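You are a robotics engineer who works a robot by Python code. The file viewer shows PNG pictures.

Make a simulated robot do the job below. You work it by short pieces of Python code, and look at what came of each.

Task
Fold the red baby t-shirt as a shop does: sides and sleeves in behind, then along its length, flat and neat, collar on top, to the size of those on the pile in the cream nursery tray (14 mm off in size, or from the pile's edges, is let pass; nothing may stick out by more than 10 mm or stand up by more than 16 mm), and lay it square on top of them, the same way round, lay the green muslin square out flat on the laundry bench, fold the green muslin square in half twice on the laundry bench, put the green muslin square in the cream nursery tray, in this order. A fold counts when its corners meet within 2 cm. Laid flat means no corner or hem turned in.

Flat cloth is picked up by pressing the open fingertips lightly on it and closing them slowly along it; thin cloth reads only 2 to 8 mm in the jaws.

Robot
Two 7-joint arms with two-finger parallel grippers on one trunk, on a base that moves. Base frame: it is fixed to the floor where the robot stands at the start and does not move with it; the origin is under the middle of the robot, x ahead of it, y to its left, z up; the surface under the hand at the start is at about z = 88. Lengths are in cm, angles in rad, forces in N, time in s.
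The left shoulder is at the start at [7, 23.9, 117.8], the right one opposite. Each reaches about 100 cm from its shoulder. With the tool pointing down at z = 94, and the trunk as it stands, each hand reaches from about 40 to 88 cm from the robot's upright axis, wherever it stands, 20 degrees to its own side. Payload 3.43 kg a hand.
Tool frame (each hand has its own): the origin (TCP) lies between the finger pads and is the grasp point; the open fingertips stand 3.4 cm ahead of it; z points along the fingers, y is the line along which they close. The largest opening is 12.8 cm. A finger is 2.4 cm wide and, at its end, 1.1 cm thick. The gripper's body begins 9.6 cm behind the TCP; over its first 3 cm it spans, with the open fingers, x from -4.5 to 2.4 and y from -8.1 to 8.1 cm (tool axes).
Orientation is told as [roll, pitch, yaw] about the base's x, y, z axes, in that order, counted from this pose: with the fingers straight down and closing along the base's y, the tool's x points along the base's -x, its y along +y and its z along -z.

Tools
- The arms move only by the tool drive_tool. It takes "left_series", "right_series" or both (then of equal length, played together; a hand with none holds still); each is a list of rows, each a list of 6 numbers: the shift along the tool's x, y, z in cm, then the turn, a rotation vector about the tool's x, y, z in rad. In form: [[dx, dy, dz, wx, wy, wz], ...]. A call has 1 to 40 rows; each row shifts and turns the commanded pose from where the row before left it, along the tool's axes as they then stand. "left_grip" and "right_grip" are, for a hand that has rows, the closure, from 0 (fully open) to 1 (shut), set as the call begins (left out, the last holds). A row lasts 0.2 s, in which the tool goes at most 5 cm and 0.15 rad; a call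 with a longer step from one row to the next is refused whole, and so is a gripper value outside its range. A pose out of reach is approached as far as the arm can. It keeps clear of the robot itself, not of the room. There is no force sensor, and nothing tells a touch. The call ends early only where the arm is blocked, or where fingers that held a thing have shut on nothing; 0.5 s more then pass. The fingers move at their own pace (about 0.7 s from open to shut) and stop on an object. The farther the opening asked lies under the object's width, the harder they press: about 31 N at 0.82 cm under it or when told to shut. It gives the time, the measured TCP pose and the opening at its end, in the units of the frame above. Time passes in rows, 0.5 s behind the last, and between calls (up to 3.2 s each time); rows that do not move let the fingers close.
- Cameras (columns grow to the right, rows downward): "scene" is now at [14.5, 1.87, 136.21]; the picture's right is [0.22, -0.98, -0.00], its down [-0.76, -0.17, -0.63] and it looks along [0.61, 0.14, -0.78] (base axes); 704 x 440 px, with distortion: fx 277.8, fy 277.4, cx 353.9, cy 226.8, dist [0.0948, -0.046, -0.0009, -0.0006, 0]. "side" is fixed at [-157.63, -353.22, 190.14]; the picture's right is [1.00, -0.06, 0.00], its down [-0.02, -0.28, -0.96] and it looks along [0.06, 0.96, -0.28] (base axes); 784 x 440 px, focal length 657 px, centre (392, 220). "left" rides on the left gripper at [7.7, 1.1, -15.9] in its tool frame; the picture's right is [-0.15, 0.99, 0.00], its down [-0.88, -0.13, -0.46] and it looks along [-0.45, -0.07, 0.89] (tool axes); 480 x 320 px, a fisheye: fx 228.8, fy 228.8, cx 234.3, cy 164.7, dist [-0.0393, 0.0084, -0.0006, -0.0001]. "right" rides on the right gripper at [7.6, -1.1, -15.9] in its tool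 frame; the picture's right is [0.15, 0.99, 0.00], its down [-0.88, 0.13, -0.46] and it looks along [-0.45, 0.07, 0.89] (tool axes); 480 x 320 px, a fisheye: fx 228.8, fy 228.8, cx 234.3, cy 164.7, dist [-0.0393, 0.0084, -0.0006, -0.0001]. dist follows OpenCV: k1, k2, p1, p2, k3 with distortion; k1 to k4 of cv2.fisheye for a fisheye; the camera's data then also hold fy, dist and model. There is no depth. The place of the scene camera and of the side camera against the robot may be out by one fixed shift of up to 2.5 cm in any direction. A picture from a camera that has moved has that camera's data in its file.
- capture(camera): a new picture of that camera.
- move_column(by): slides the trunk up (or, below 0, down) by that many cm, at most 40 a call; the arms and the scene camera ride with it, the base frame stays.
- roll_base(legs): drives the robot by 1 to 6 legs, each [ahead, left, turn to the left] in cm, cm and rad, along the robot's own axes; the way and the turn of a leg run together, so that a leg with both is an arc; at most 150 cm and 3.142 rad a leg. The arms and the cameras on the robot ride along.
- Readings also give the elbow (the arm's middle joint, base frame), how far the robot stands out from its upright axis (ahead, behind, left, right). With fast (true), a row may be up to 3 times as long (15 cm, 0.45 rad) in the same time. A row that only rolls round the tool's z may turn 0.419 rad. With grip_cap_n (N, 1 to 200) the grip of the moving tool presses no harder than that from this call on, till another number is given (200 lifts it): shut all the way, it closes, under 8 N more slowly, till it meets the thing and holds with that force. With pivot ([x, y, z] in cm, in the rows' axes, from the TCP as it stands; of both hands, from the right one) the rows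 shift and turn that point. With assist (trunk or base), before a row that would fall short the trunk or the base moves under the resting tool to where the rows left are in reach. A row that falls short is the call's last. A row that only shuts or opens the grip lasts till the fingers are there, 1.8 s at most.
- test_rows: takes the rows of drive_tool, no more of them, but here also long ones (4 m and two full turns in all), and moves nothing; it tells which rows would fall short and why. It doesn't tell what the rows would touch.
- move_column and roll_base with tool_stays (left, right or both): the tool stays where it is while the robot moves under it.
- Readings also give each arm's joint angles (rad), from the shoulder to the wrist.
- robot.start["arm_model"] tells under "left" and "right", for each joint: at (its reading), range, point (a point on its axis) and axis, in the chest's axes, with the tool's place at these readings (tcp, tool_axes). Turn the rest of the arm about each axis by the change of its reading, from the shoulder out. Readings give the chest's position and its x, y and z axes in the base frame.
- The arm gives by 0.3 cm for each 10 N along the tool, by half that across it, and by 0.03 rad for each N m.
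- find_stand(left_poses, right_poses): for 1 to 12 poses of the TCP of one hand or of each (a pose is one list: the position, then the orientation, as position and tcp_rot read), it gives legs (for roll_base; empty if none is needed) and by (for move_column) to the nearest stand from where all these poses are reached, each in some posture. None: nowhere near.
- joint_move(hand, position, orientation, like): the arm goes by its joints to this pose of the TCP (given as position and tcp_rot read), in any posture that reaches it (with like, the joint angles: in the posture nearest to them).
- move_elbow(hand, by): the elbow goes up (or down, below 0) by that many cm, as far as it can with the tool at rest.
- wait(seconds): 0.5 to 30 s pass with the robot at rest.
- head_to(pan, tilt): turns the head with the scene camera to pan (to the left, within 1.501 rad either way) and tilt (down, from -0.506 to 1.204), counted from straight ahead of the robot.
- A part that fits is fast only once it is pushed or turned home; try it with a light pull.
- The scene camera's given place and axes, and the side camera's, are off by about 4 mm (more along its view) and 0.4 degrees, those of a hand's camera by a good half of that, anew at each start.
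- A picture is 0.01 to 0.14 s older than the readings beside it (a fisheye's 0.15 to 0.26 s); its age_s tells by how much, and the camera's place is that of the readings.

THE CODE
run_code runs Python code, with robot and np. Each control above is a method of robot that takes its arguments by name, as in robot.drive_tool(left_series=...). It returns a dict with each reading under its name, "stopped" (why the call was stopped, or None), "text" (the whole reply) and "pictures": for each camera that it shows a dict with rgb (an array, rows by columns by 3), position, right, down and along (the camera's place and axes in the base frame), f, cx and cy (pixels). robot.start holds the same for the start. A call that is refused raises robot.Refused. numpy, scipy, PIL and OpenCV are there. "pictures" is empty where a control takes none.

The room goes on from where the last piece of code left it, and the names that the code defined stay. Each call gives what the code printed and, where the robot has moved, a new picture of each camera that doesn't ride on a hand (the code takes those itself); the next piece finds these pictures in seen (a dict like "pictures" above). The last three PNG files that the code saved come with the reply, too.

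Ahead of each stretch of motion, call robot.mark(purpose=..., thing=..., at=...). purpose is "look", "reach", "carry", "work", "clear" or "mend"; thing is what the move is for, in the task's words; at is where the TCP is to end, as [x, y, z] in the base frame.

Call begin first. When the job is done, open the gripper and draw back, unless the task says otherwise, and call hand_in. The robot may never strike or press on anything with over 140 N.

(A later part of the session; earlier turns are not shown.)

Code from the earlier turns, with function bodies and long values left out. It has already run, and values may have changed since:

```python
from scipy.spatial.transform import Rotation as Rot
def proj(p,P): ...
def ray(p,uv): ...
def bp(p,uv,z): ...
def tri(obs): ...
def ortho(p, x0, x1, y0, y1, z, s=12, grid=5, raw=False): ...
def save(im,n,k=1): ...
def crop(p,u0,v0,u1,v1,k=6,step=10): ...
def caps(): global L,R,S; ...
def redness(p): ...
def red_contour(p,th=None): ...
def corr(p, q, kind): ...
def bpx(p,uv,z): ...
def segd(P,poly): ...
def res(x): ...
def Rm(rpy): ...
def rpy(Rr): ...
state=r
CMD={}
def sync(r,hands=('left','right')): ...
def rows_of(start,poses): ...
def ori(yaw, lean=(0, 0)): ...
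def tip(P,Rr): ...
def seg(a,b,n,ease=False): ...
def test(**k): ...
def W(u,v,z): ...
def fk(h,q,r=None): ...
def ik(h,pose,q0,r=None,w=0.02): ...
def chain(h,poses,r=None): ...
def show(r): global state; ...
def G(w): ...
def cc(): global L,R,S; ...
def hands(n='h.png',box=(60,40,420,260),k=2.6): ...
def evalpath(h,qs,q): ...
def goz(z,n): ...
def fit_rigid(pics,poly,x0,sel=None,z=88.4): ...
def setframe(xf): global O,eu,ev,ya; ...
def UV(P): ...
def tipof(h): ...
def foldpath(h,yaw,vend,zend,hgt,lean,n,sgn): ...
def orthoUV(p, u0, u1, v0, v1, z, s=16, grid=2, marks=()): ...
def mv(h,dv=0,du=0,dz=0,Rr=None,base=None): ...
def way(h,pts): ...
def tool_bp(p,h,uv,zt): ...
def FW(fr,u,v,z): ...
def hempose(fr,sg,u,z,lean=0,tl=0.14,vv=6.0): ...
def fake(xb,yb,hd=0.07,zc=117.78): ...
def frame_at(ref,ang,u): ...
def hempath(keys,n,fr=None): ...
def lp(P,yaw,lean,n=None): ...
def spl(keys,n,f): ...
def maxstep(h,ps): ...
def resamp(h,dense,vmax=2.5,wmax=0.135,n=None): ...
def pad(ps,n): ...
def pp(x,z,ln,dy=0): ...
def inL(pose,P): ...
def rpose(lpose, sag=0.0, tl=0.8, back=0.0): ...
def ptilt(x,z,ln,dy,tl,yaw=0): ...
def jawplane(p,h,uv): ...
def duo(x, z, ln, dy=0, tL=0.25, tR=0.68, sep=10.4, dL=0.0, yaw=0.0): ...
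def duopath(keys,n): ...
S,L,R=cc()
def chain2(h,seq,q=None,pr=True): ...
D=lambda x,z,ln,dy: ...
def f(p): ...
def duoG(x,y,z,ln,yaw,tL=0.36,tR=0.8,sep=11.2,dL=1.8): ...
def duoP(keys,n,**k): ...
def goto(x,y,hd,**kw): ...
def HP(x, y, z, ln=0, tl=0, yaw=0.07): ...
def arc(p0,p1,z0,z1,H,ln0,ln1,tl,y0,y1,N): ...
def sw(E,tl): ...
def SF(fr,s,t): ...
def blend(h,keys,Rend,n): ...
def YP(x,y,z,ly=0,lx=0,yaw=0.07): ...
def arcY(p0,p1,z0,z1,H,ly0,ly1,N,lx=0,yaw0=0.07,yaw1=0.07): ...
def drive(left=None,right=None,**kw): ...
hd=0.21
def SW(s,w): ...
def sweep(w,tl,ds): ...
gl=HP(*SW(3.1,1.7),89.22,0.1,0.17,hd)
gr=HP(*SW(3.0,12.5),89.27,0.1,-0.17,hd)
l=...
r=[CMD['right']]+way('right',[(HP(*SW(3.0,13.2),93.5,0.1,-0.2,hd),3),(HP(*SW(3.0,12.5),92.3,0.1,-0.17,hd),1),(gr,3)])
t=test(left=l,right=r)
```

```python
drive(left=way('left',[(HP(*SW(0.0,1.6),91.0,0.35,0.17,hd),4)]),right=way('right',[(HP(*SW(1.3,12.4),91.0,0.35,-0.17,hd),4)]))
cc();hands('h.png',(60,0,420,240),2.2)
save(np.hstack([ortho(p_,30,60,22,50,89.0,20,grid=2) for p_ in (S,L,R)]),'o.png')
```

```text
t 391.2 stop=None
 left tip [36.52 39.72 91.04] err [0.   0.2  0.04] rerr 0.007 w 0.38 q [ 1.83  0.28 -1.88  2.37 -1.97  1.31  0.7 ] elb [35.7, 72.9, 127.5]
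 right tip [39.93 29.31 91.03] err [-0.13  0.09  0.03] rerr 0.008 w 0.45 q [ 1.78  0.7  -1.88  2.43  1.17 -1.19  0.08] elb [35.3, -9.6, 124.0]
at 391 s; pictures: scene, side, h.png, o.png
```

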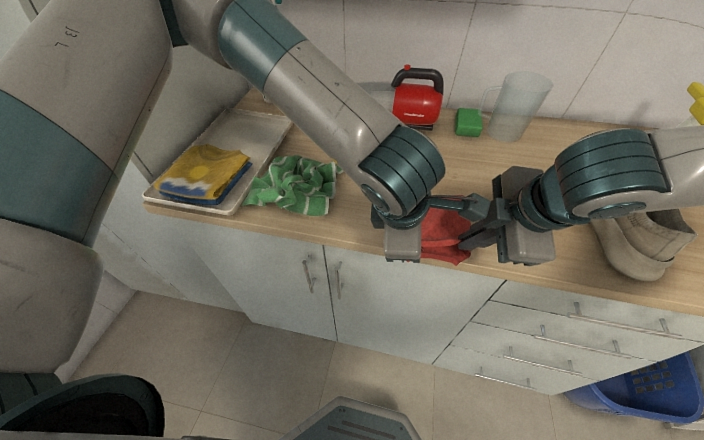

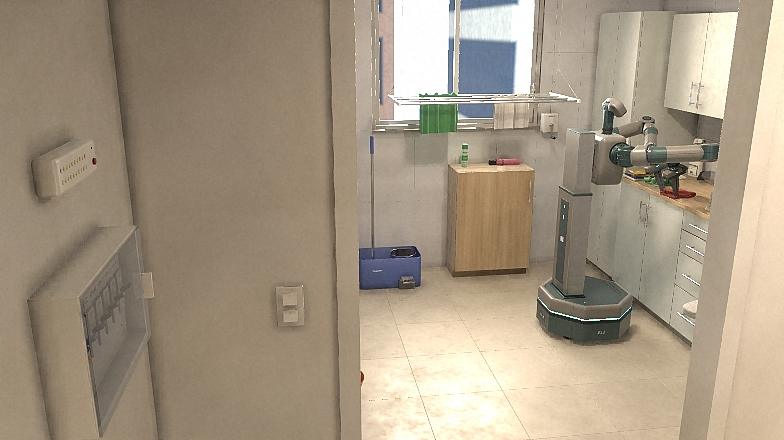

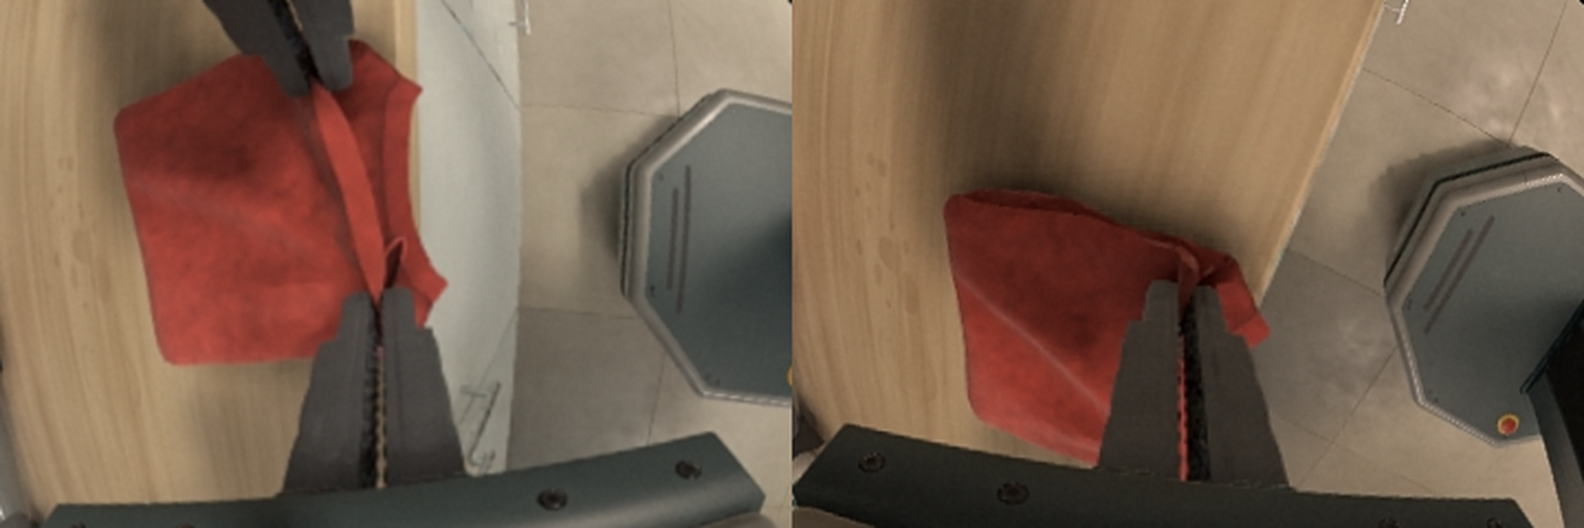

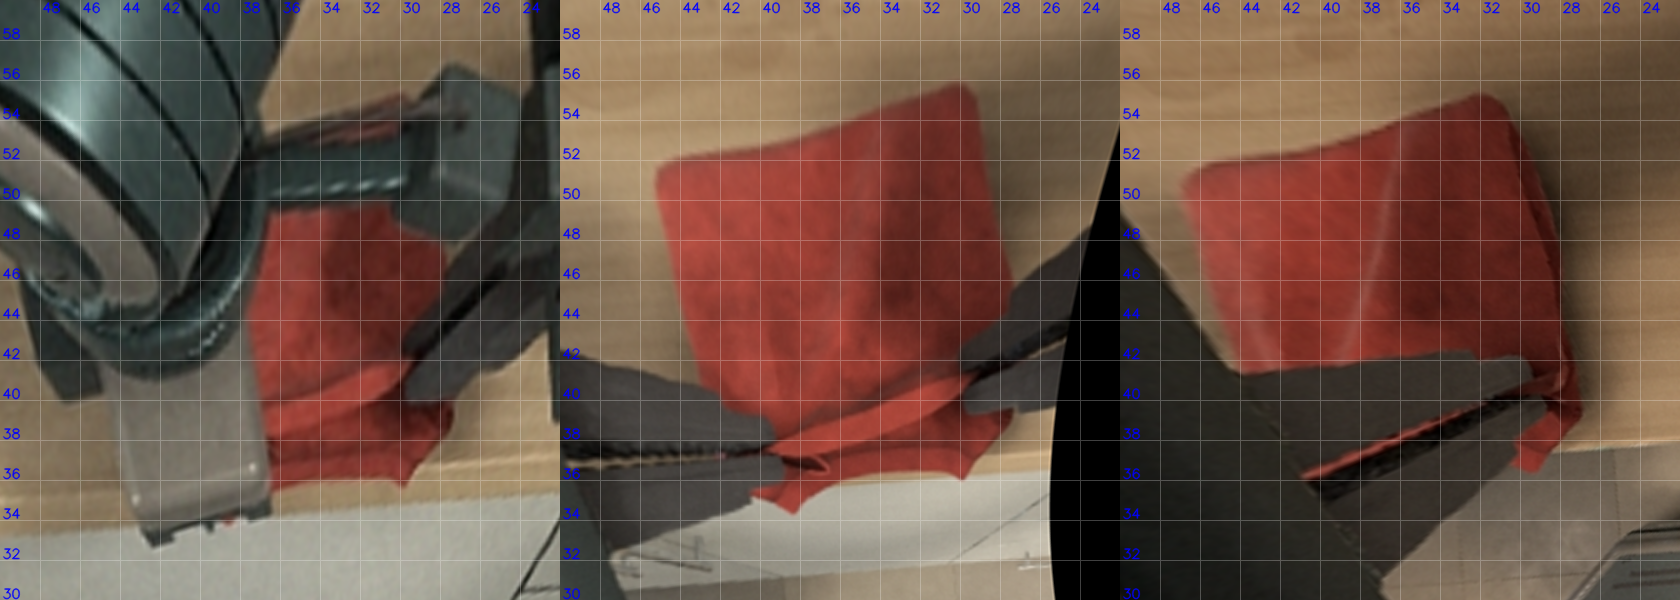

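```python
drive(left=way('left',[(HP(*SW(0.0,1.6),90.1,0.42,0.17,hd),2)]),right=way('right',[(HP(*SW(1.2,12.4),90.1,0.4,-0.17,hd),2)]),quiet=True)
drive(left=[CMD['left']],right=[CMD['right']],lw=2.0,rw=2.0,quiet=True)
l=way('left',[(HP(*SW(-1.0,1.6),89.9,0.25,0.17,hd),2),(HP(*SW(-2.6,1.6),89.9,0.15,0.17,hd),2),(HP(*SW(-2.6,1.6),92.5,0.1,0.17,hd),1),(HP(*SW(2,1.7),95,0.05,0.17,hd),2),(HP(*SW(7.5,1.8),93.5,0,0.19,hd),2)])
r=way('right',[(HP(*SW(0.2,12.4),89.9,0.25,-0.17,hd),2),(HP(*SW(-2.0,12.4),89.9,0.15,-0.17,hd),2),(HP(*SW(-2.0,12.4),92.5,0.1,-0.17,hd),1),(HP(*SW(2.5,12.3),95,0.05,-0.17,hd),2),(HP(*SW(8,12.2),93.5,0,-0.19,hd),2)])
t=test(left=l,right=r)
if 'every row' in t['text']: drive(left=l,right=r)
cc();hands('h.png',(60,0,420,240),2.2)
save(np.hstack([ortho(p_,30,60,22,50,89.2,20,grid=2) for p_ in (S,L,R)]),'o.png')
```

```text
every row is in reach
t 395.4 stop=None
 left tip [43.83 41.17 93.48] err [-0.09  0.28 -0.02] rerr 0.004 w 1.98 q [ 1.78  0.43 -1.77  1.95 -1.45  1.2   0.06] elb [34.0, 78.6, 125.7]
 right tip [46.36 30.91 93.57] err [-0.2   0.08  0.07] rerr 0.005 w 1.95 q [ 1.8   0.61 -1.82  1.93  1.79 -1.22 -0.44] elb [37.0, -5.9, 125.8]
at 395 s; pictures: scene, side, h.png, o.png
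```

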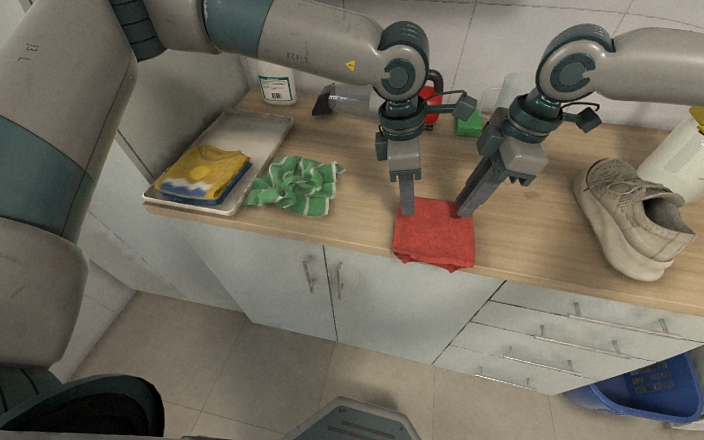

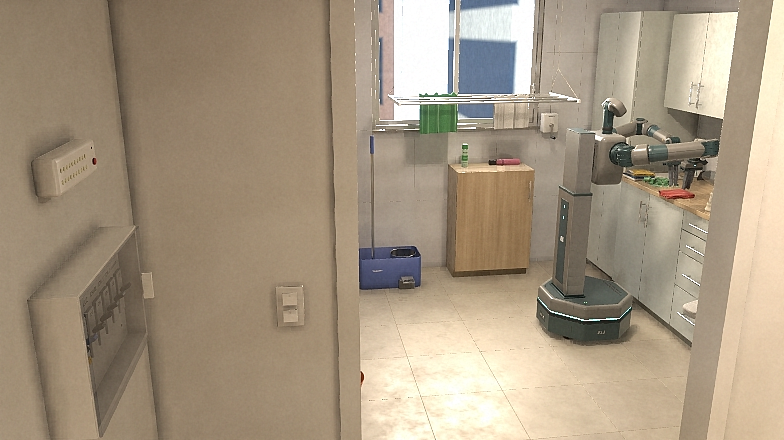

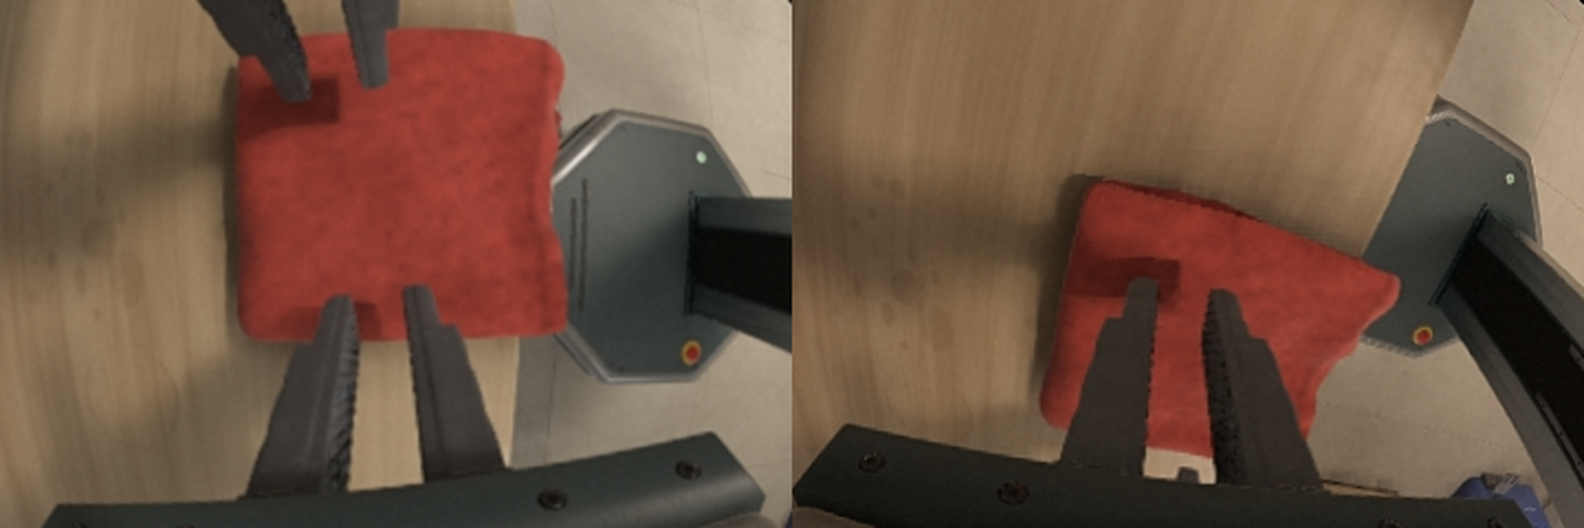

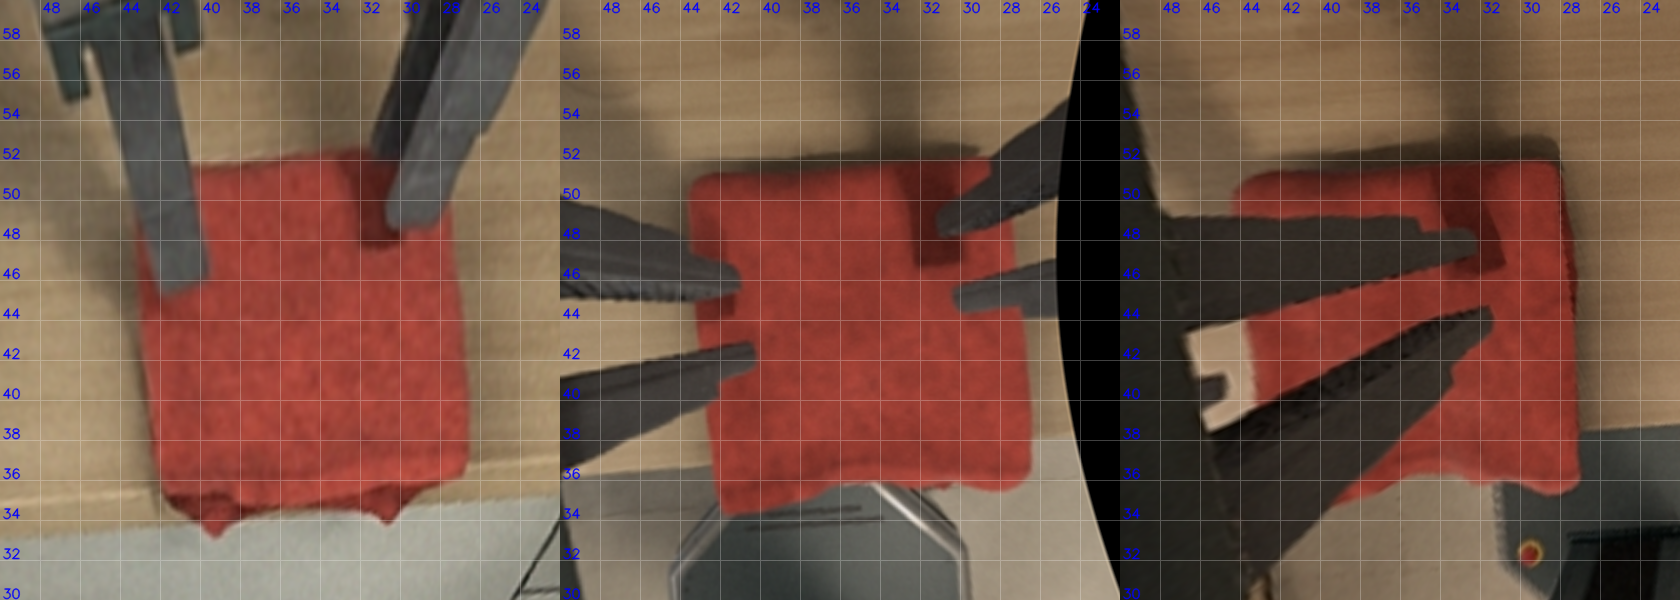

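```python
def DG(x,y,z,ln,yaw=0.06,tL=0.22,tR=0.62,sep=11.0,dL=0.0):
    B=ori(yaw+np.pi/2,(-ln*np.cos(yaw),-ln*np.sin(yaw)));T=np.array([x,y,z])
    return (tip(T+B@np.array([-sep/2,0,dL/2]),B@Rot.from_rotvec([0,-tL,0]).as_matrix()),tip(T+B@np.array([sep/2,0,-dL/2]),B@Rot.from_rotvec([0,-tR,0]).as_matrix()))
def segd(a,b,p):
    t=np.clip((p-a)@(b-a)/((b-a)@(b-a)),0,1);return np.linalg.norm(a+t*(b-a)-p)
def cab(pts):
    # clearance of the link axes to the tall cabinet (x>33,y>99+...)
    m=1e9
    for a,b in ((pts[1],pts[3]),(pts[3],pts[5])):
        for t in np.linspace(0,1,15):
            p=a+t*(b-a);m=min(m,np.hypot(max(0,32.5-p[0]),max(0,99+0.07*max(0,p[0]-32)-p[1])))
    return m
def chain3(h,seq,q=None):
    q=np.array(state[h+'_joint angles']) if q is None else q;a=None
    for P,r in seq:
        if a is not None:
            for Pi,t in zip(seg(a[0],P,6),np.linspace(0,1,7)[1:]):
                rr=fake(*(np.array(a[1])*(1-t)+np.array(r)*t)); q,e_=ik(h,Pi,q,rr)
        else: rr=fake(*r);q,e_=ik(h,P,q,rr)
        a=(P,r);pts=fk(h,q,rr)[2]
        print(h[0],np.round(P[0]+3.4*P[1][:,2]),np.round(q,2),round(e_,2),'elb',np.round(pts[3]),'wr',np.round(pts[5]),'cab %.1f'%cab(pts))
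bg=(-26,29,0.07,117.8)
for bp_ in [(-2,50,0.55,122),(2,46,0.7,122)]:
  for i,h in enumerate(('left','right')):
    seq=[(DG(28,34,96,0.1)[i],bg),(DG(32,34,90,1.25)[i],bg),(DG(36.5,34.5,89.2,1.25)[i],bg),(DG(36,34.5,108,0.35)[i],bg),(DG(32,88,108,0.15)[i],bp_),(DG(40,88.5,99,-0.15)[i],bp_),(DG(48,89,94.5,-0.5)[i],bp_)]
    chain3(h,seq)
```

```text
l [28. 39. 96.] [ 1.92  0.28 -1.88  1.9  -1.42  1.49 -0.03] 0.0 elb [ 18.  65. 131.] wr [ 25.  33. 122.] cab 36.5
l [32. 39. 90.] [ 1.73 -0.09 -2.41  2.24 -2.54  1.99  1.13] 0.0 elb [ 22.  50. 123.] wr [ 7. 32. 98.] cab 49.7
l [36. 40. 89.] [ 1.76 -0.06 -2.45  2.13 -2.59  1.86  1.07] 0.0 elb [ 22.  52. 123.] wr [12. 33. 98.] cab 48.4
l [ 36.  40. 108.] [ 2.13  0.27 -1.9   1.78 -1.45  1.48 -0.12] 0.0 elb [ 15.  64. 139.] wr [ 27.  34. 133.] cab 38.8
l [ 32.  93. 108.] [ 2.14  0.68 -1.9   2.22 -1.44  1.45 -0.58] 0.0 elb [  4. 111. 140.] wr [ 28.  87. 134.] cab 11.4
l [40. 94. 99.] [ 1.91  0.41 -1.98  1.75 -1.36  1.52 -0.83] 0.0 elb [ 17. 106. 134.] wr [ 44.  88. 125.] cab 2.7
l [48. 94. 94.] [ 1.7   0.05 -2.04  0.96 -1.24  1.82 -1.28] 0.0 elb [ 28.  96. 126.] wr [ 61.  89. 118.] cab 4.3
r [28. 29. 96.] [ 1.68  0.77 -1.72  2.09  1.7  -0.85 -0.33] 0.0 elb [ 17. -20. 121.] wr [ 27.  13. 118.] cab 86.4
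r [32. 29. 90.] [ 0.98  0.83 -1.6   2.34 -0.32 -0.9   0.05] 0.0 elb [ 11. -22. 101.] wr [12. 12. 97.] cab 89.7
r [37. 29. 89.] [ 1.02  0.81 -1.58  2.21 -0.29 -0.8   0.07] 0.0 elb [ 12. -21. 101.] wr [17. 12. 96.] cab 88.3
r [ 36.  29. 108.] [ 1.77  0.74 -1.54  1.96  1.68 -0.97 -0.42] 0.0 elb [ 18. -18. 125.] wr [ 30.  13. 129.] cab 86.1
r [ 32.  83. 108.] [ 1.8   0.31 -1.54  2.34  1.19 -1.26  1.01] 0.0 elb [ 57.  46. 132.] wr [ 30.  67. 130.] cab 32.4
r [40. 83. 99.] [ 1.55  0.53 -1.59  2.1   1.34 -0.94  0.61] 0.0 elb [ 59.  37. 121.] wr [ 45.  68. 121.] cab 32.3
r [48. 84. 94.] [ 1.35  0.58 -1.46  1.68  1.88 -0.95  0.01] 0.0 elb [ 59.  35. 114.] wr [ 60.  68. 114.] cab 32.5
l [28. 39. 96.] [ 1.92  0.28 -1.88  1.9  -1.42  1.49 -0.03] 0.0 elb [ 18.  65. 131.] wr [ 25.  33. 122.] cab 36.5
l [32. 39. 90.] [ 1.73 -0.09 -2.41  2.24 -2.54  1.99  1.13] 0.0 elb [ 22.  50. 123.] wr [ 7. 32. 98.] cab 49.7
l [36. 40. 89.] [ 1.76 -0.06 -2.45  2.13 -2.59  1.86  1.07] 0.0 elb [ 22.  52. 123.] wr [12. 33. 98.] cab 48.4
l [ 36.  40. 108.] [ 2.13  0.27 -1.9   1.78 -1.45  1.48 -0.12] 0.0 elb [ 15.  64. 139.] wr [ 27.  34. 133.] cab 38.8
l [ 32.  93. 108.] [ 2.11  0.65 -1.88  2.17 -1.46  1.42 -0.73] 0.0 elb [  1. 107. 140.] wr [ 28.  87. 134.] cab 12.0
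l [40. 94. 99.] [ 1.9   0.34 -1.97  1.71 -1.38  1.51 -0.95] 0.0 elb [ 15. 103. 134.] wr [ 44.  88. 125.] cab 4.5
l [48. 94. 94.] [ 1.69 -0.06 -2.04  0.9  -1.28  1.82 -1.39] 0.0 elb [ 28.  92. 126.] wr [ 61.  89. 118.] cab 7.4
r [28. 29. 96.] [ 1.68  0.77 -1.72  2.09  1.7  -0.85 -0.33] 0.0 elb [ 17. -20. 121.] wr [ 27.  13. 118.] cab 86.4
r [32. 29. 90.] [ 0.98  0.83 -1.6   2.34 -0.32 -0.9   0.05] 0.0 elb [ 11. -22. 101.] wr [12. 12. 97.] cab 89.7
r [37. 29. 89.] [ 1.02  0.81 -1.58  2.21 -0.29 -0.8   0.07] 0.0 elb [ 12. -21. 101.] wr [17. 12. 96.] cab 88.3
r [ 36.  29. 108.] [ 1.77  0.74 -1.54  1.96  1.68 -0.97 -0.42] 0.0 elb [ 18. -18. 125.] wr [ 30.  13. 129.] cab 86.1
r [ 32.  83. 108.] [ 1.81  0.29 -1.54  2.36  1.17 -1.36  1.18] 0.0 elb [ 60.  51. 132.] wr [ 30.  67. 130.] cab 32.4
r [40. 83. 99.] [ 1.55  0.58 -1.59  2.19  1.21 -1.    0.83] 0.0 elb [ 65.  41. 121.] wr [ 45.  68. 121.] cab 32.3
r [48. 84. 94.] [ 1.35  0.69 -1.49  1.82  1.77 -0.85  0.22] 0.0 elb [ 65.  35. 115.] wr [ 60.  68. 114.] cab 32.5
at 395 s; pictures: none, as the robot has not moved
```

```python
import inspect
cc()
save(ortho(S,28,60,18,52,89,24,2),'a_S.png',1)
save(S['rgb'],'a_scene.png',2)
```

```text
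at 395 s; pictures: a_S.png, a_scene.png
```

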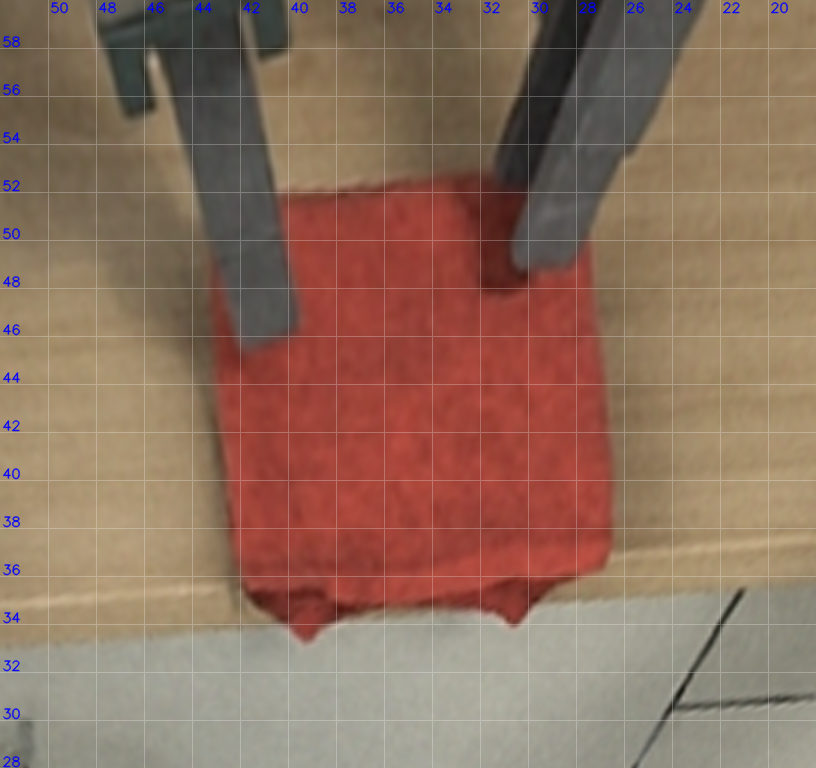

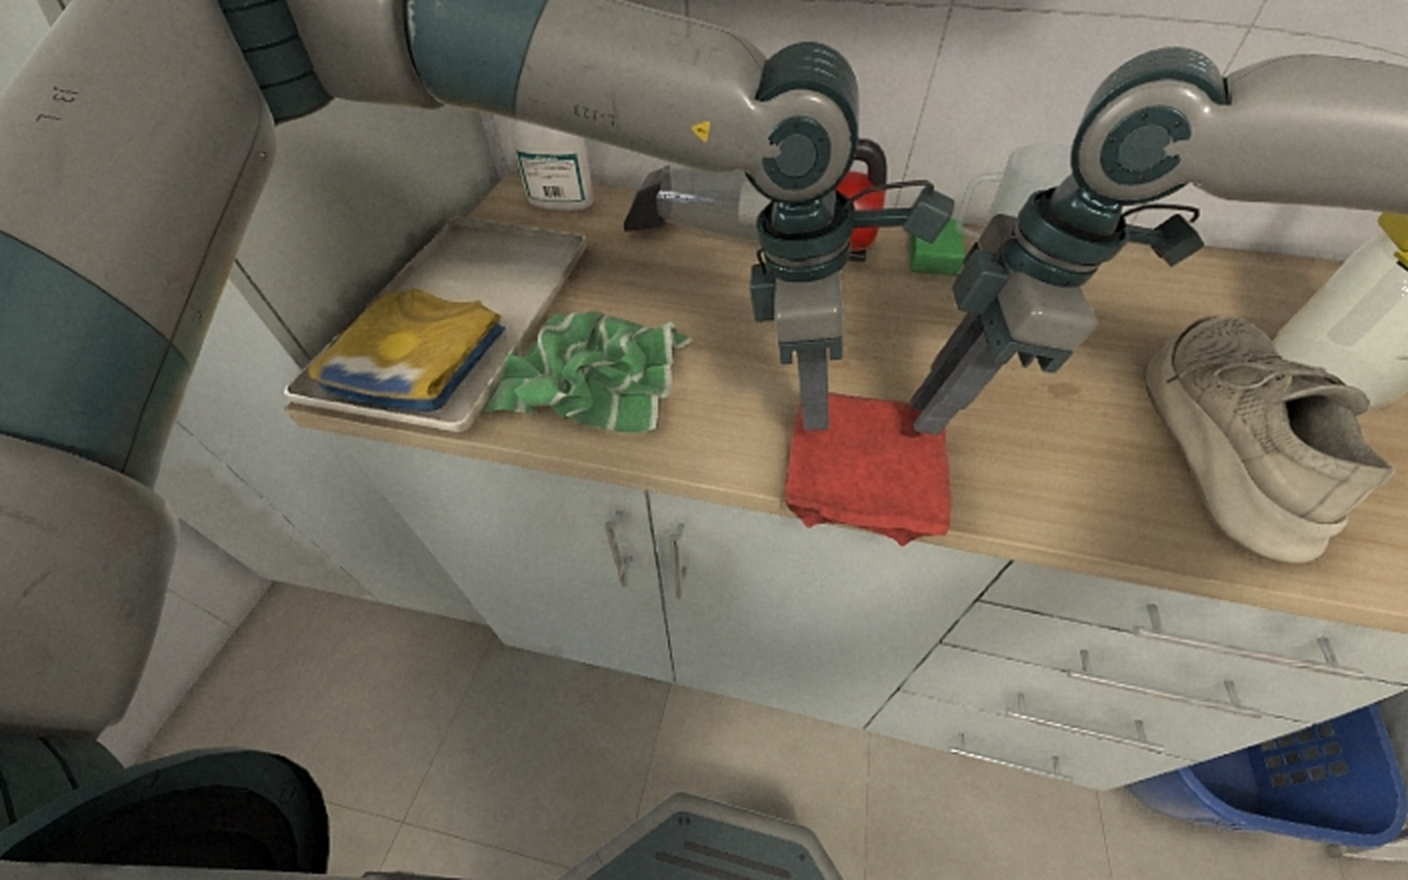

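```python
hands('h.png',(40,20,440,300),2.2)
print({k:v for k,v in state.items() if k not in('pictures','text')})
```

```text
{'stopped': None, 'time': 395.4, 'left_position': [43.69, 41.81, 96.82], 'left_tcp_rot': [-0.002, 0.194, 1.78], 'left_gripper_width': 1.98, 'left_joint angles': [1.778, 0.426, -1.773, 1.951, -1.454, 1.201, 0.063], 'left_elbow': [34.0, 78.6, 125.7], 'right_position': [46.5, 30.29, 96.91], 'right_tcp_rot': [0.0, -0.188, 1.785], 'right_gripper_width': 1.95, 'right_joint angles': [1.803, 0.606, -1.822, 1.932, 1.787, -1.223, -0.438], 'right_elbow': [37.0, -5.9, 125.8], "left joints allow a turn about the tool's z of": [2.967, -2.967], "right joints allow a turn about the tool's z of": [3.84, -2.443], 'trunk travel left (down, up)': [-66.0, 28.0], 'robot x, y, heading': [-9.85, 36.37, 0.078], 'stands out': [62.0, 30.0, 46.0, 53.0], 'chest position': [-9.04, 36.42, 117.99], 'chest axes': [[0.9971, 0.0765, -0.0041], [-0.0765, 0.9971, 0.0004], [0.0042, -0.0001, 1.0]], 'head pan, tilt': [0.22, 0.89]}
at 395 s; pictures: h.png
```

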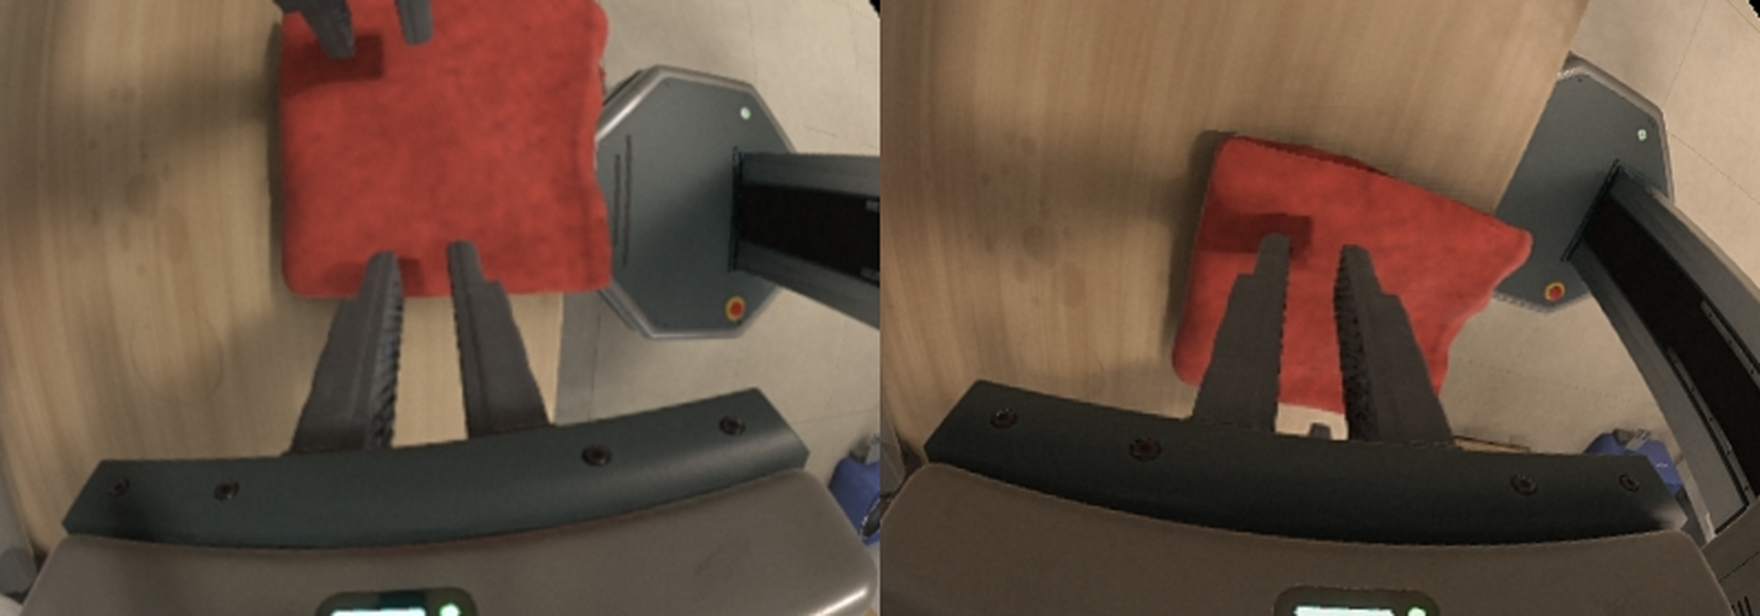

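```python
def run_chain(h,seq,q=None,n=5):
    q=np.array(state[h+'_joint angles']) if q is None else q;a=None;out=[]
    for P,r in seq:
        if a is not None:
            for Pi,t in zip(seg(a[0],P,n),np.linspace(0,1,n+1)[1:]):
                rr=fake(*(np.array(a[1])*(1-t)+np.array(r)*t)); q,e_=ik(h,Pi,q,rr)
        else: rr=fake(*r);q,e_=ik(h,P,q,rr)
        a=(P,r);pts=fk(h,q,rr)[2];out.append((q.copy(),e_,pts))
    return out
b0=(-9.85,36.37,.078,117.8);b1=(-26,29,.07,117.8)
pre={}
for i,h in enumerate(('left','right')):
    seq=[(CMD[h],b0),(DG(28,35,98,0.1)[i],b1),(DG(32,34.5,89.5,1.2)[i],b1),(DG(37,34.8,89.4,1.2)[i],b1),(DG(45,35,100,0.7)[i],b1),(DG(42,35,108,0.15)[i],b1)]
    o=run_chain(h,seq);pre[h]=o[-1][0]
    for q,e_,p in o: print(h[0],np.round(q,2),round(e_,2),np.round(p[3]),np.round(p[5]))
import itertools
res=[]
for xb,yb,hd,zc in itertools.product((-6,2),(30,38,46),(0.55,0.75,0.95),(118,124)):
    b=(xb,yb,hd,zc);row=[]
    for i,h in enumerate(('left','right')):
        seq=[(DG(42,35,108,0.15)[i],b1),(DG(30,87.8,108,.15)[i],b),(DG(40,88.5,99,-.15)[i],b),(DG(48.5,89,94.5,-.5)[i],b)]
        o=run_chain(h,seq,pre[h],4)[1:]
        row.append((max(x[1] for x in o),min(cab(x[2]) for x in o),o[-1][2][3],max(abs(x[0][5]) for x in o)))
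    print(b,'L err %.2f cab %.1f'%row[0][:2],np.round(row[0][2]),'j6 %.2f'%row[0][3],'| R err %.2f'%row[1][0],np.round(row[1][2]),'j6 %.2f'%row[1][3])
```

```text
l [ 1.77  0.41 -1.77  1.92 -1.44  1.21  0.04] 0.0 [ 34.  78. 125.] [ 43.  46. 120.]
l [ 1.94  0.31 -1.86  1.91 -1.39  1.51 -0.05] 0.0 [ 18.  66. 132.] [ 25.  34. 124.]
l [ 1.7  -0.01 -2.35  2.25 -2.58  1.99  1.02] 0.0 [ 22.  54. 121.] [ 8. 33. 99.]
l [ 1.73  0.02 -2.37  2.14 -2.61  1.84  0.95] 0.0 [ 22.  55. 123.] [13. 33. 99.]
l [ 2.    0.22 -2.07  1.82 -1.96  1.33  0.18] 0.0 [ 18.  63. 134.] [ 28.  34. 120.]
l [ 2.02  0.19 -1.87  1.36 -1.33  1.61 -0.48] 0.0 [ 18.  61. 136.] [ 38.  34. 134.]
r [ 1.79  0.61 -1.82  1.9   1.79 -1.22 -0.46] 0.0 [ 37.  -6. 125.] [ 48.  26. 120.]
r [ 1.71  0.75 -1.7   2.08  1.73 -0.87 -0.31] 0.0 [ 18. -19. 122.] [ 27.  14. 120.]
r [ 1.01  0.82 -1.61  2.34 -0.25 -0.91  0.05] 0.0 [ 11. -21. 101.] [13. 12. 97.]
r [ 1.06  0.8  -1.6   2.2  -0.19 -0.8   0.07] 0.0 [ 13. -21. 102.] [18. 12. 97.]
r [ 1.7   0.72 -1.78  1.91  1.13 -0.61 -0.32] 0.0 [ 19. -18. 122.] [ 32.  13. 117.]
r [ 1.8   0.61 -1.61  1.57  2.02 -1.07 -0.7 ] 0.0 [ 20. -14. 126.] [ 40.  14. 130.]
(-6, 30, 0.55, 118) L err 3.24 cab 10.5 [ 26.  72. 118.] j6 1.82 | R err 0.00 [ 48.  37. 114.] j6 1.15
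(-6, 30, 0.55, 124) L err 3.37 cab 10.3 [ 26.  72. 121.] j6 1.75 | R err 0.00 [ 47.  37. 116.] j6 1.13
(-6, 30, 0.75, 118) L err 6.49 cab 11.5 [ 22.  70. 118.] j6 1.71 | R err 0.00 [ 54.  35. 114.] j6 1.06
(-6, 30, 0.75, 124) L err 6.59 cab 11.5 [ 22.  70. 121.] j6 1.64 | R err 0.00 [ 53.  35. 116.] j6 1.09
(-6, 30, 0.95, 118) L err 9.74 cab 11.5 [ 17.  70. 119.] j6 1.66 | R err 0.00 [ 58.  35. 115.] j6 1.16
(-6, 30, 0.95, 124) L err 9.83 cab 11.5 [ 17.  70. 121.] j6 1.59 | R err 0.00 [ 58.  35. 117.] j6 1.18
(-6, 38, 0.55, 118) L err 1.17 cab 7.8 [ 28.  77. 118.] j6 1.93 | R err 0.00 [ 53.  36. 113.] j6 1.07
(-6, 38, 0.55, 124) L err 1.33 cab 7.6 [ 28.  77. 121.] j6 1.86 | R err 0.00 [ 52.  36. 115.] j6 1.06
(-6, 38, 0.75, 118) L err 4.48 cab 9.6 [ 23.  75. 118.] j6 1.83 | R err 0.00 [ 57.  35. 114.] j6 1.12
(-6, 38, 0.75, 124) L err 4.59 cab 9.4 [ 23.  75. 121.] j6 1.75 | R err 0.00 [ 57.  35. 116.] j6 1.16
(-6, 38, 0.95, 118) L err 8.10 cab 11.5 [ 17.  78. 119.] j6 1.74 | R err 0.00 [ 60.  35. 116.] j6 1.22
(-6, 38, 0.95, 124) L err 8.16 cab 11.5 [ 17.  78. 122.] j6 1.68 | R err 0.00 [ 60.  35. 118.] j6 1.26
(-6, 46, 0.55, 118) L err 0.00 cab 5.1 [ 28.  85. 120.] j6 1.95 | R err 0.00 [ 55.  35. 114.] j6 1.06
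(-6, 46, 0.55, 124) L err 0.00 cab 4.8 [ 28.  84. 122.] j6 1.89 | R err 0.00 [ 54.  35. 116.] j6 1.13
(-6, 46, 0.75, 118) L err 2.91 cab 7.0 [ 24.  80. 118.] j6 1.94 | R err 0.00 [ 58.  35. 115.] j6 1.17
(-6, 46, 0.75, 124) L err 3.03 cab 6.8 [ 24.  80. 121.] j6 1.86 | R err 0.00 [ 58.  35. 117.] j6 1.23
(-6, 46, 0.95, 118) L err 7.29 cab 9.2 [ 17.  86. 119.] j6 1.82 | R err 0.00 [ 61.  35. 117.] j6 1.27
(-6, 46, 0.95, 124) L err 7.34 cab 9.0 [ 17.  86. 121.] j6 1.76 | R err 0.35 [ 61.  37. 126.] j6 0.60
(2, 30, 0.55, 118) L err 0.00 cab 9.1 [ 29.  81. 122.] j6 1.87 | R err 0.00 [ 57.  35. 113.] j6 1.04
(2, 30, 0.55, 124) L err 0.00 cab 9.0 [ 29.  81. 124.] j6 1.79 | R err 0.00 [ 56.  35. 115.] j6 1.08
(2, 30, 0.75, 118) L err 1.80 cab 10.5 [ 29.  72. 118.] j6 1.86 | R err 0.00 [ 62.  35. 114.] j6 1.14
(2, 30, 0.75, 124) L err 1.95 cab 10.3 [ 29.  72. 121.] j6 1.79 | R err 0.00 [ 62.  35. 115.] j6 1.18
(2, 30, 0.95, 118) L err 5.05 cab 11.5 [ 25.  70. 118.] j6 1.77 | R err 0.00 [ 66.  35. 115.] j6 1.23
(2, 30, 0.95, 124) L err 5.17 cab 11.5 [ 25.  70. 121.] j6 1.70 | R err 0.00 [ 66.  35. 117.] j6 1.28
(2, 38, 0.55, 118) L err 0.00 cab 6.2 [ 28.  90. 124.] j6 1.87 | R err 0.00 [ 61.  35. 113.] j6 1.10
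(2, 38, 0.55, 124) L err 0.00 cab 5.9 [ 28.  89. 126.] j6 1.79 | R err 0.00 [ 60.  35. 115.] j6 1.17
(2, 38, 0.75, 118) L err 0.00 cab 7.8 [ 29.  81. 120.] j6 1.92 | R err 0.00 [ 65.  35. 114.] j6 1.20
(2, 38, 0.75, 124) L err 0.00 cab 7.6 [ 29.  80. 122.] j6 1.85 | R err 0.00 [ 65.  35. 116.] j6 1.27
(2, 38, 0.95, 118) L err 3.04 cab 9.6 [ 25.  78. 118.] j6 1.91 | R err 0.00 [ 68.  36. 116.] j6 1.30
(2, 38, 0.95, 124) L err 3.15 cab 9.4 [ 25.  78. 121.] j6 1.84 | R err 0.00 [ 68.  36. 119.] j6 1.37
(2, 46, 0.55, 118) L err 0.00 cab 3.3 [ 29.  96. 125.] j6 1.87 | R err 0.00 [ 63.  35. 114.] j6 1.15
(2, 46, 0.55, 124) L err 0.00 cab 2.9 [ 29.  96. 127.] j6 1.79 | R err 0.00 [ 62.  35. 116.] j6 1.25
(2, 46, 0.75, 118) L err 0.00 cab 5.0 [ 28.  90. 123.] j6 1.91 | R err 0.00 [ 66.  35. 116.] j6 1.25
(2, 46, 0.75, 124) L err 0.00 cab 4.7 [ 28.  90. 125.] j6 1.84 | R err 0.00 [ 66.  35. 118.] j6 1.36
(2, 46, 0.95, 118) L err 1.98 cab 6.9 [ 25.  86. 119.] j6 1.99 | R err 0.31 [ 68.  38. 126.] j6 0.49
(2, 46, 0.95, 124) L err 2.09 cab 6.6 [ 25.  86. 121.] j6 1.94 | R err 1.47 [ 68.  39. 128.] j6 0.45
at 395 s; pictures: none, as the robot has not moved
```

```python
robot.mark(purpose='work',thing='red baby t-shirt',at=[41.6,40.3,92.4])
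pl=np.array([43.6,40.3]);pr=np.array([44.6,29.8]);e=np.array([np.cos(.075),np.sin(.075)])
fl=lambda p,z:HP(p[0],p[1],z,0,0.19,0.1);fr=lambda p,z:HP(p[0],p[1],z,0,-0.19,0.1)
Lw=way('left',[(fl(pl,90.3),3),(fl(pl,88.95),3),(fl(pl,88.95),1),(fl(pl-2.0*e,88.95),6),(fl(pl-2.0*e,88.95),2),(fl(pl-2.0*e,90.5),3),(fl(pl-2.5*e,97),3)])
Rw=way('right',[(fr(pr,90.3),3),(fr(pr,88.95),3),(fr(pr,88.95),1),(fr(pr-2.0*e,88.95),6),(fr(pr-2.0*e,88.95),2),(fr(pr-2.0*e,90.5),3),(fr(pr-2.5*e,97),3)])
drive(left=Lw,right=Rw)
cc();save(ortho(S,28,60,18,52,89,24,2),'a_S.png',1);hands('h.png',(40,20,440,300),2.2)
```

```text
t 400.2 stop=None
 left tip [41.04 40.38 97.02] err [-0.05  0.28  0.02] rerr 0.006 w 1.98 q [ 1.84  0.42 -1.74  2.   -1.37  1.23  0.  ] elb [33.5, 78.4, 128.1]
 right tip [41.92 29.67 97.11] err [-0.18  0.06  0.11] rerr 0.004 w 1.95 q [ 1.88  0.67 -1.79  2.1   1.8  -1.24 -0.22] elb [35.2, -8.3, 128.1]
at 400 s; pictures: scene, side, a_S.png, h.png
```

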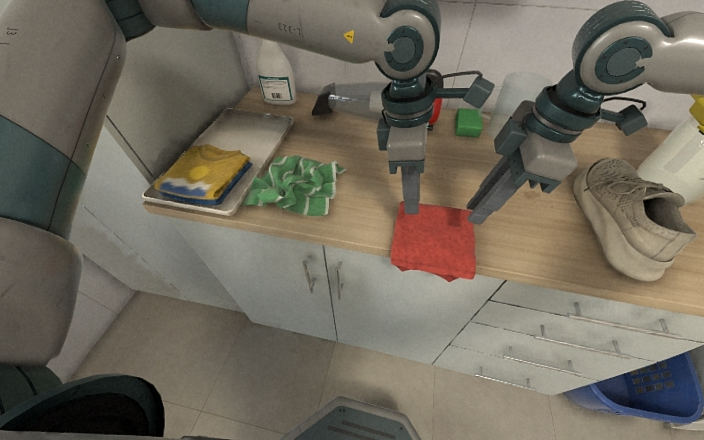

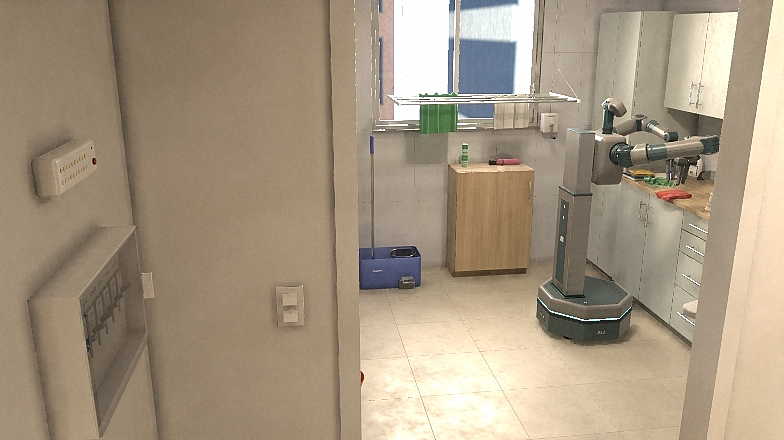

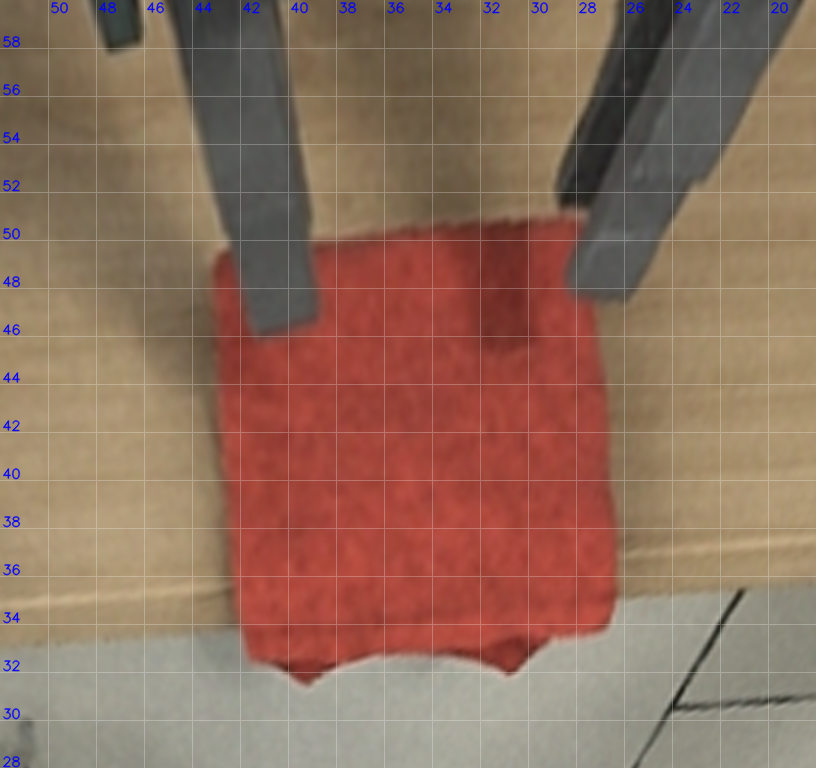

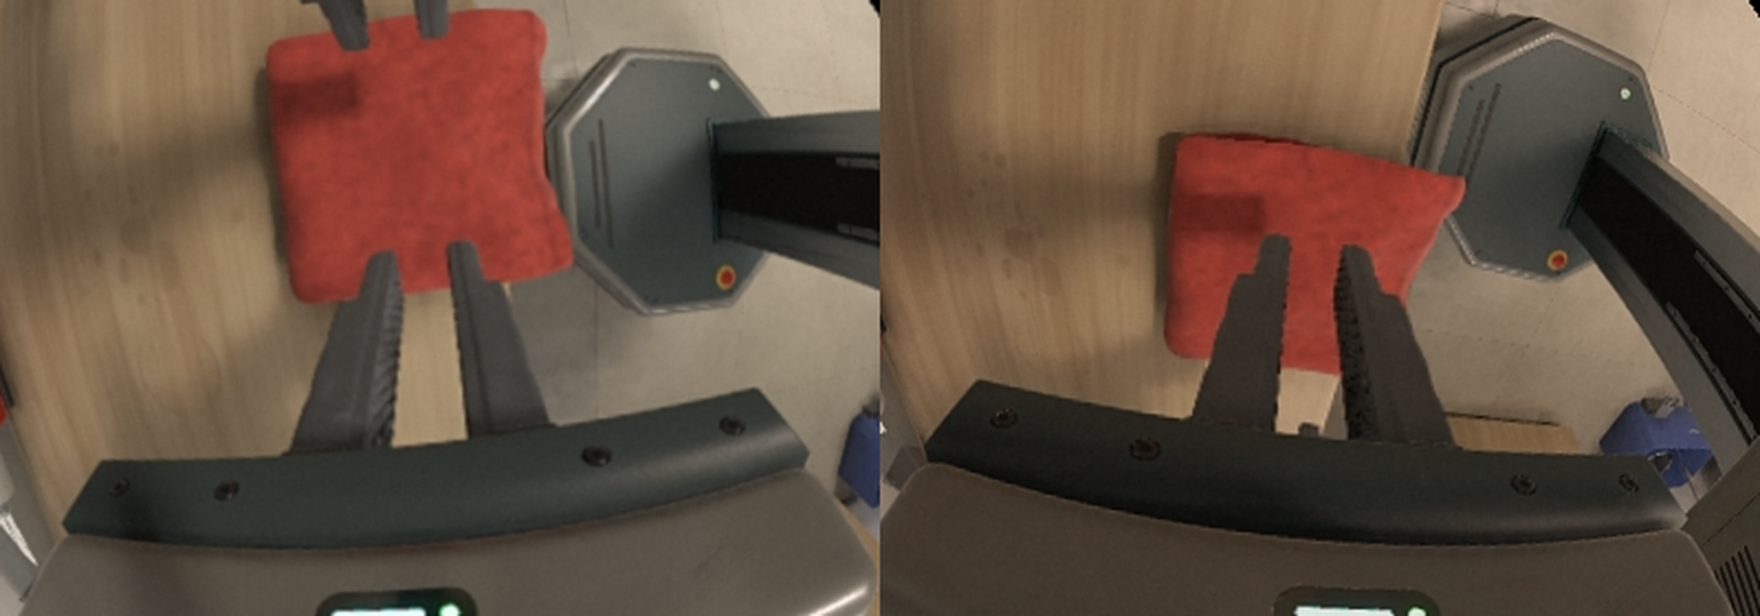

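```python
PK0=dict(S=S,L=L,R=R)
robot.mark(purpose='reach',thing='red baby t-shirt',at=[33,40,90])
r=goto(-26,29,0.07)
cc()
Lg,Rg=DG(30,34.4,90.3,1.2,0.075)
t=test(left=seg(CMD['left'],Lg,12),right=seg(CMD['right'],Rg,12))
save(ortho(S,26,56,18,52,89,24,2),'a_S.png',1);hands('h.png',(0,0,480,320),1.8)
```

```text
t 402.4 stop=None
 left tip [24.95 32.52 96.97] err [0. 0. 0.] rerr 0.000 w 1.98 q [ 1.84  0.42 -1.74  2.   -1.37  1.23  0.  ] elb [17.7, 70.6, 128.1]
 right tip [25.73 21.84 97.07] err [0. 0. 0.] rerr 0.000 w 1.95 q [ 1.88  0.67 -1.79  2.09  1.8  -1.24 -0.22] elb [18.5, -16.0, 128.1]
[-25.72, 29.12, 0.069]
every row is in reach
at 402 s; pictures: scene, side, a_S.png, h.png
```

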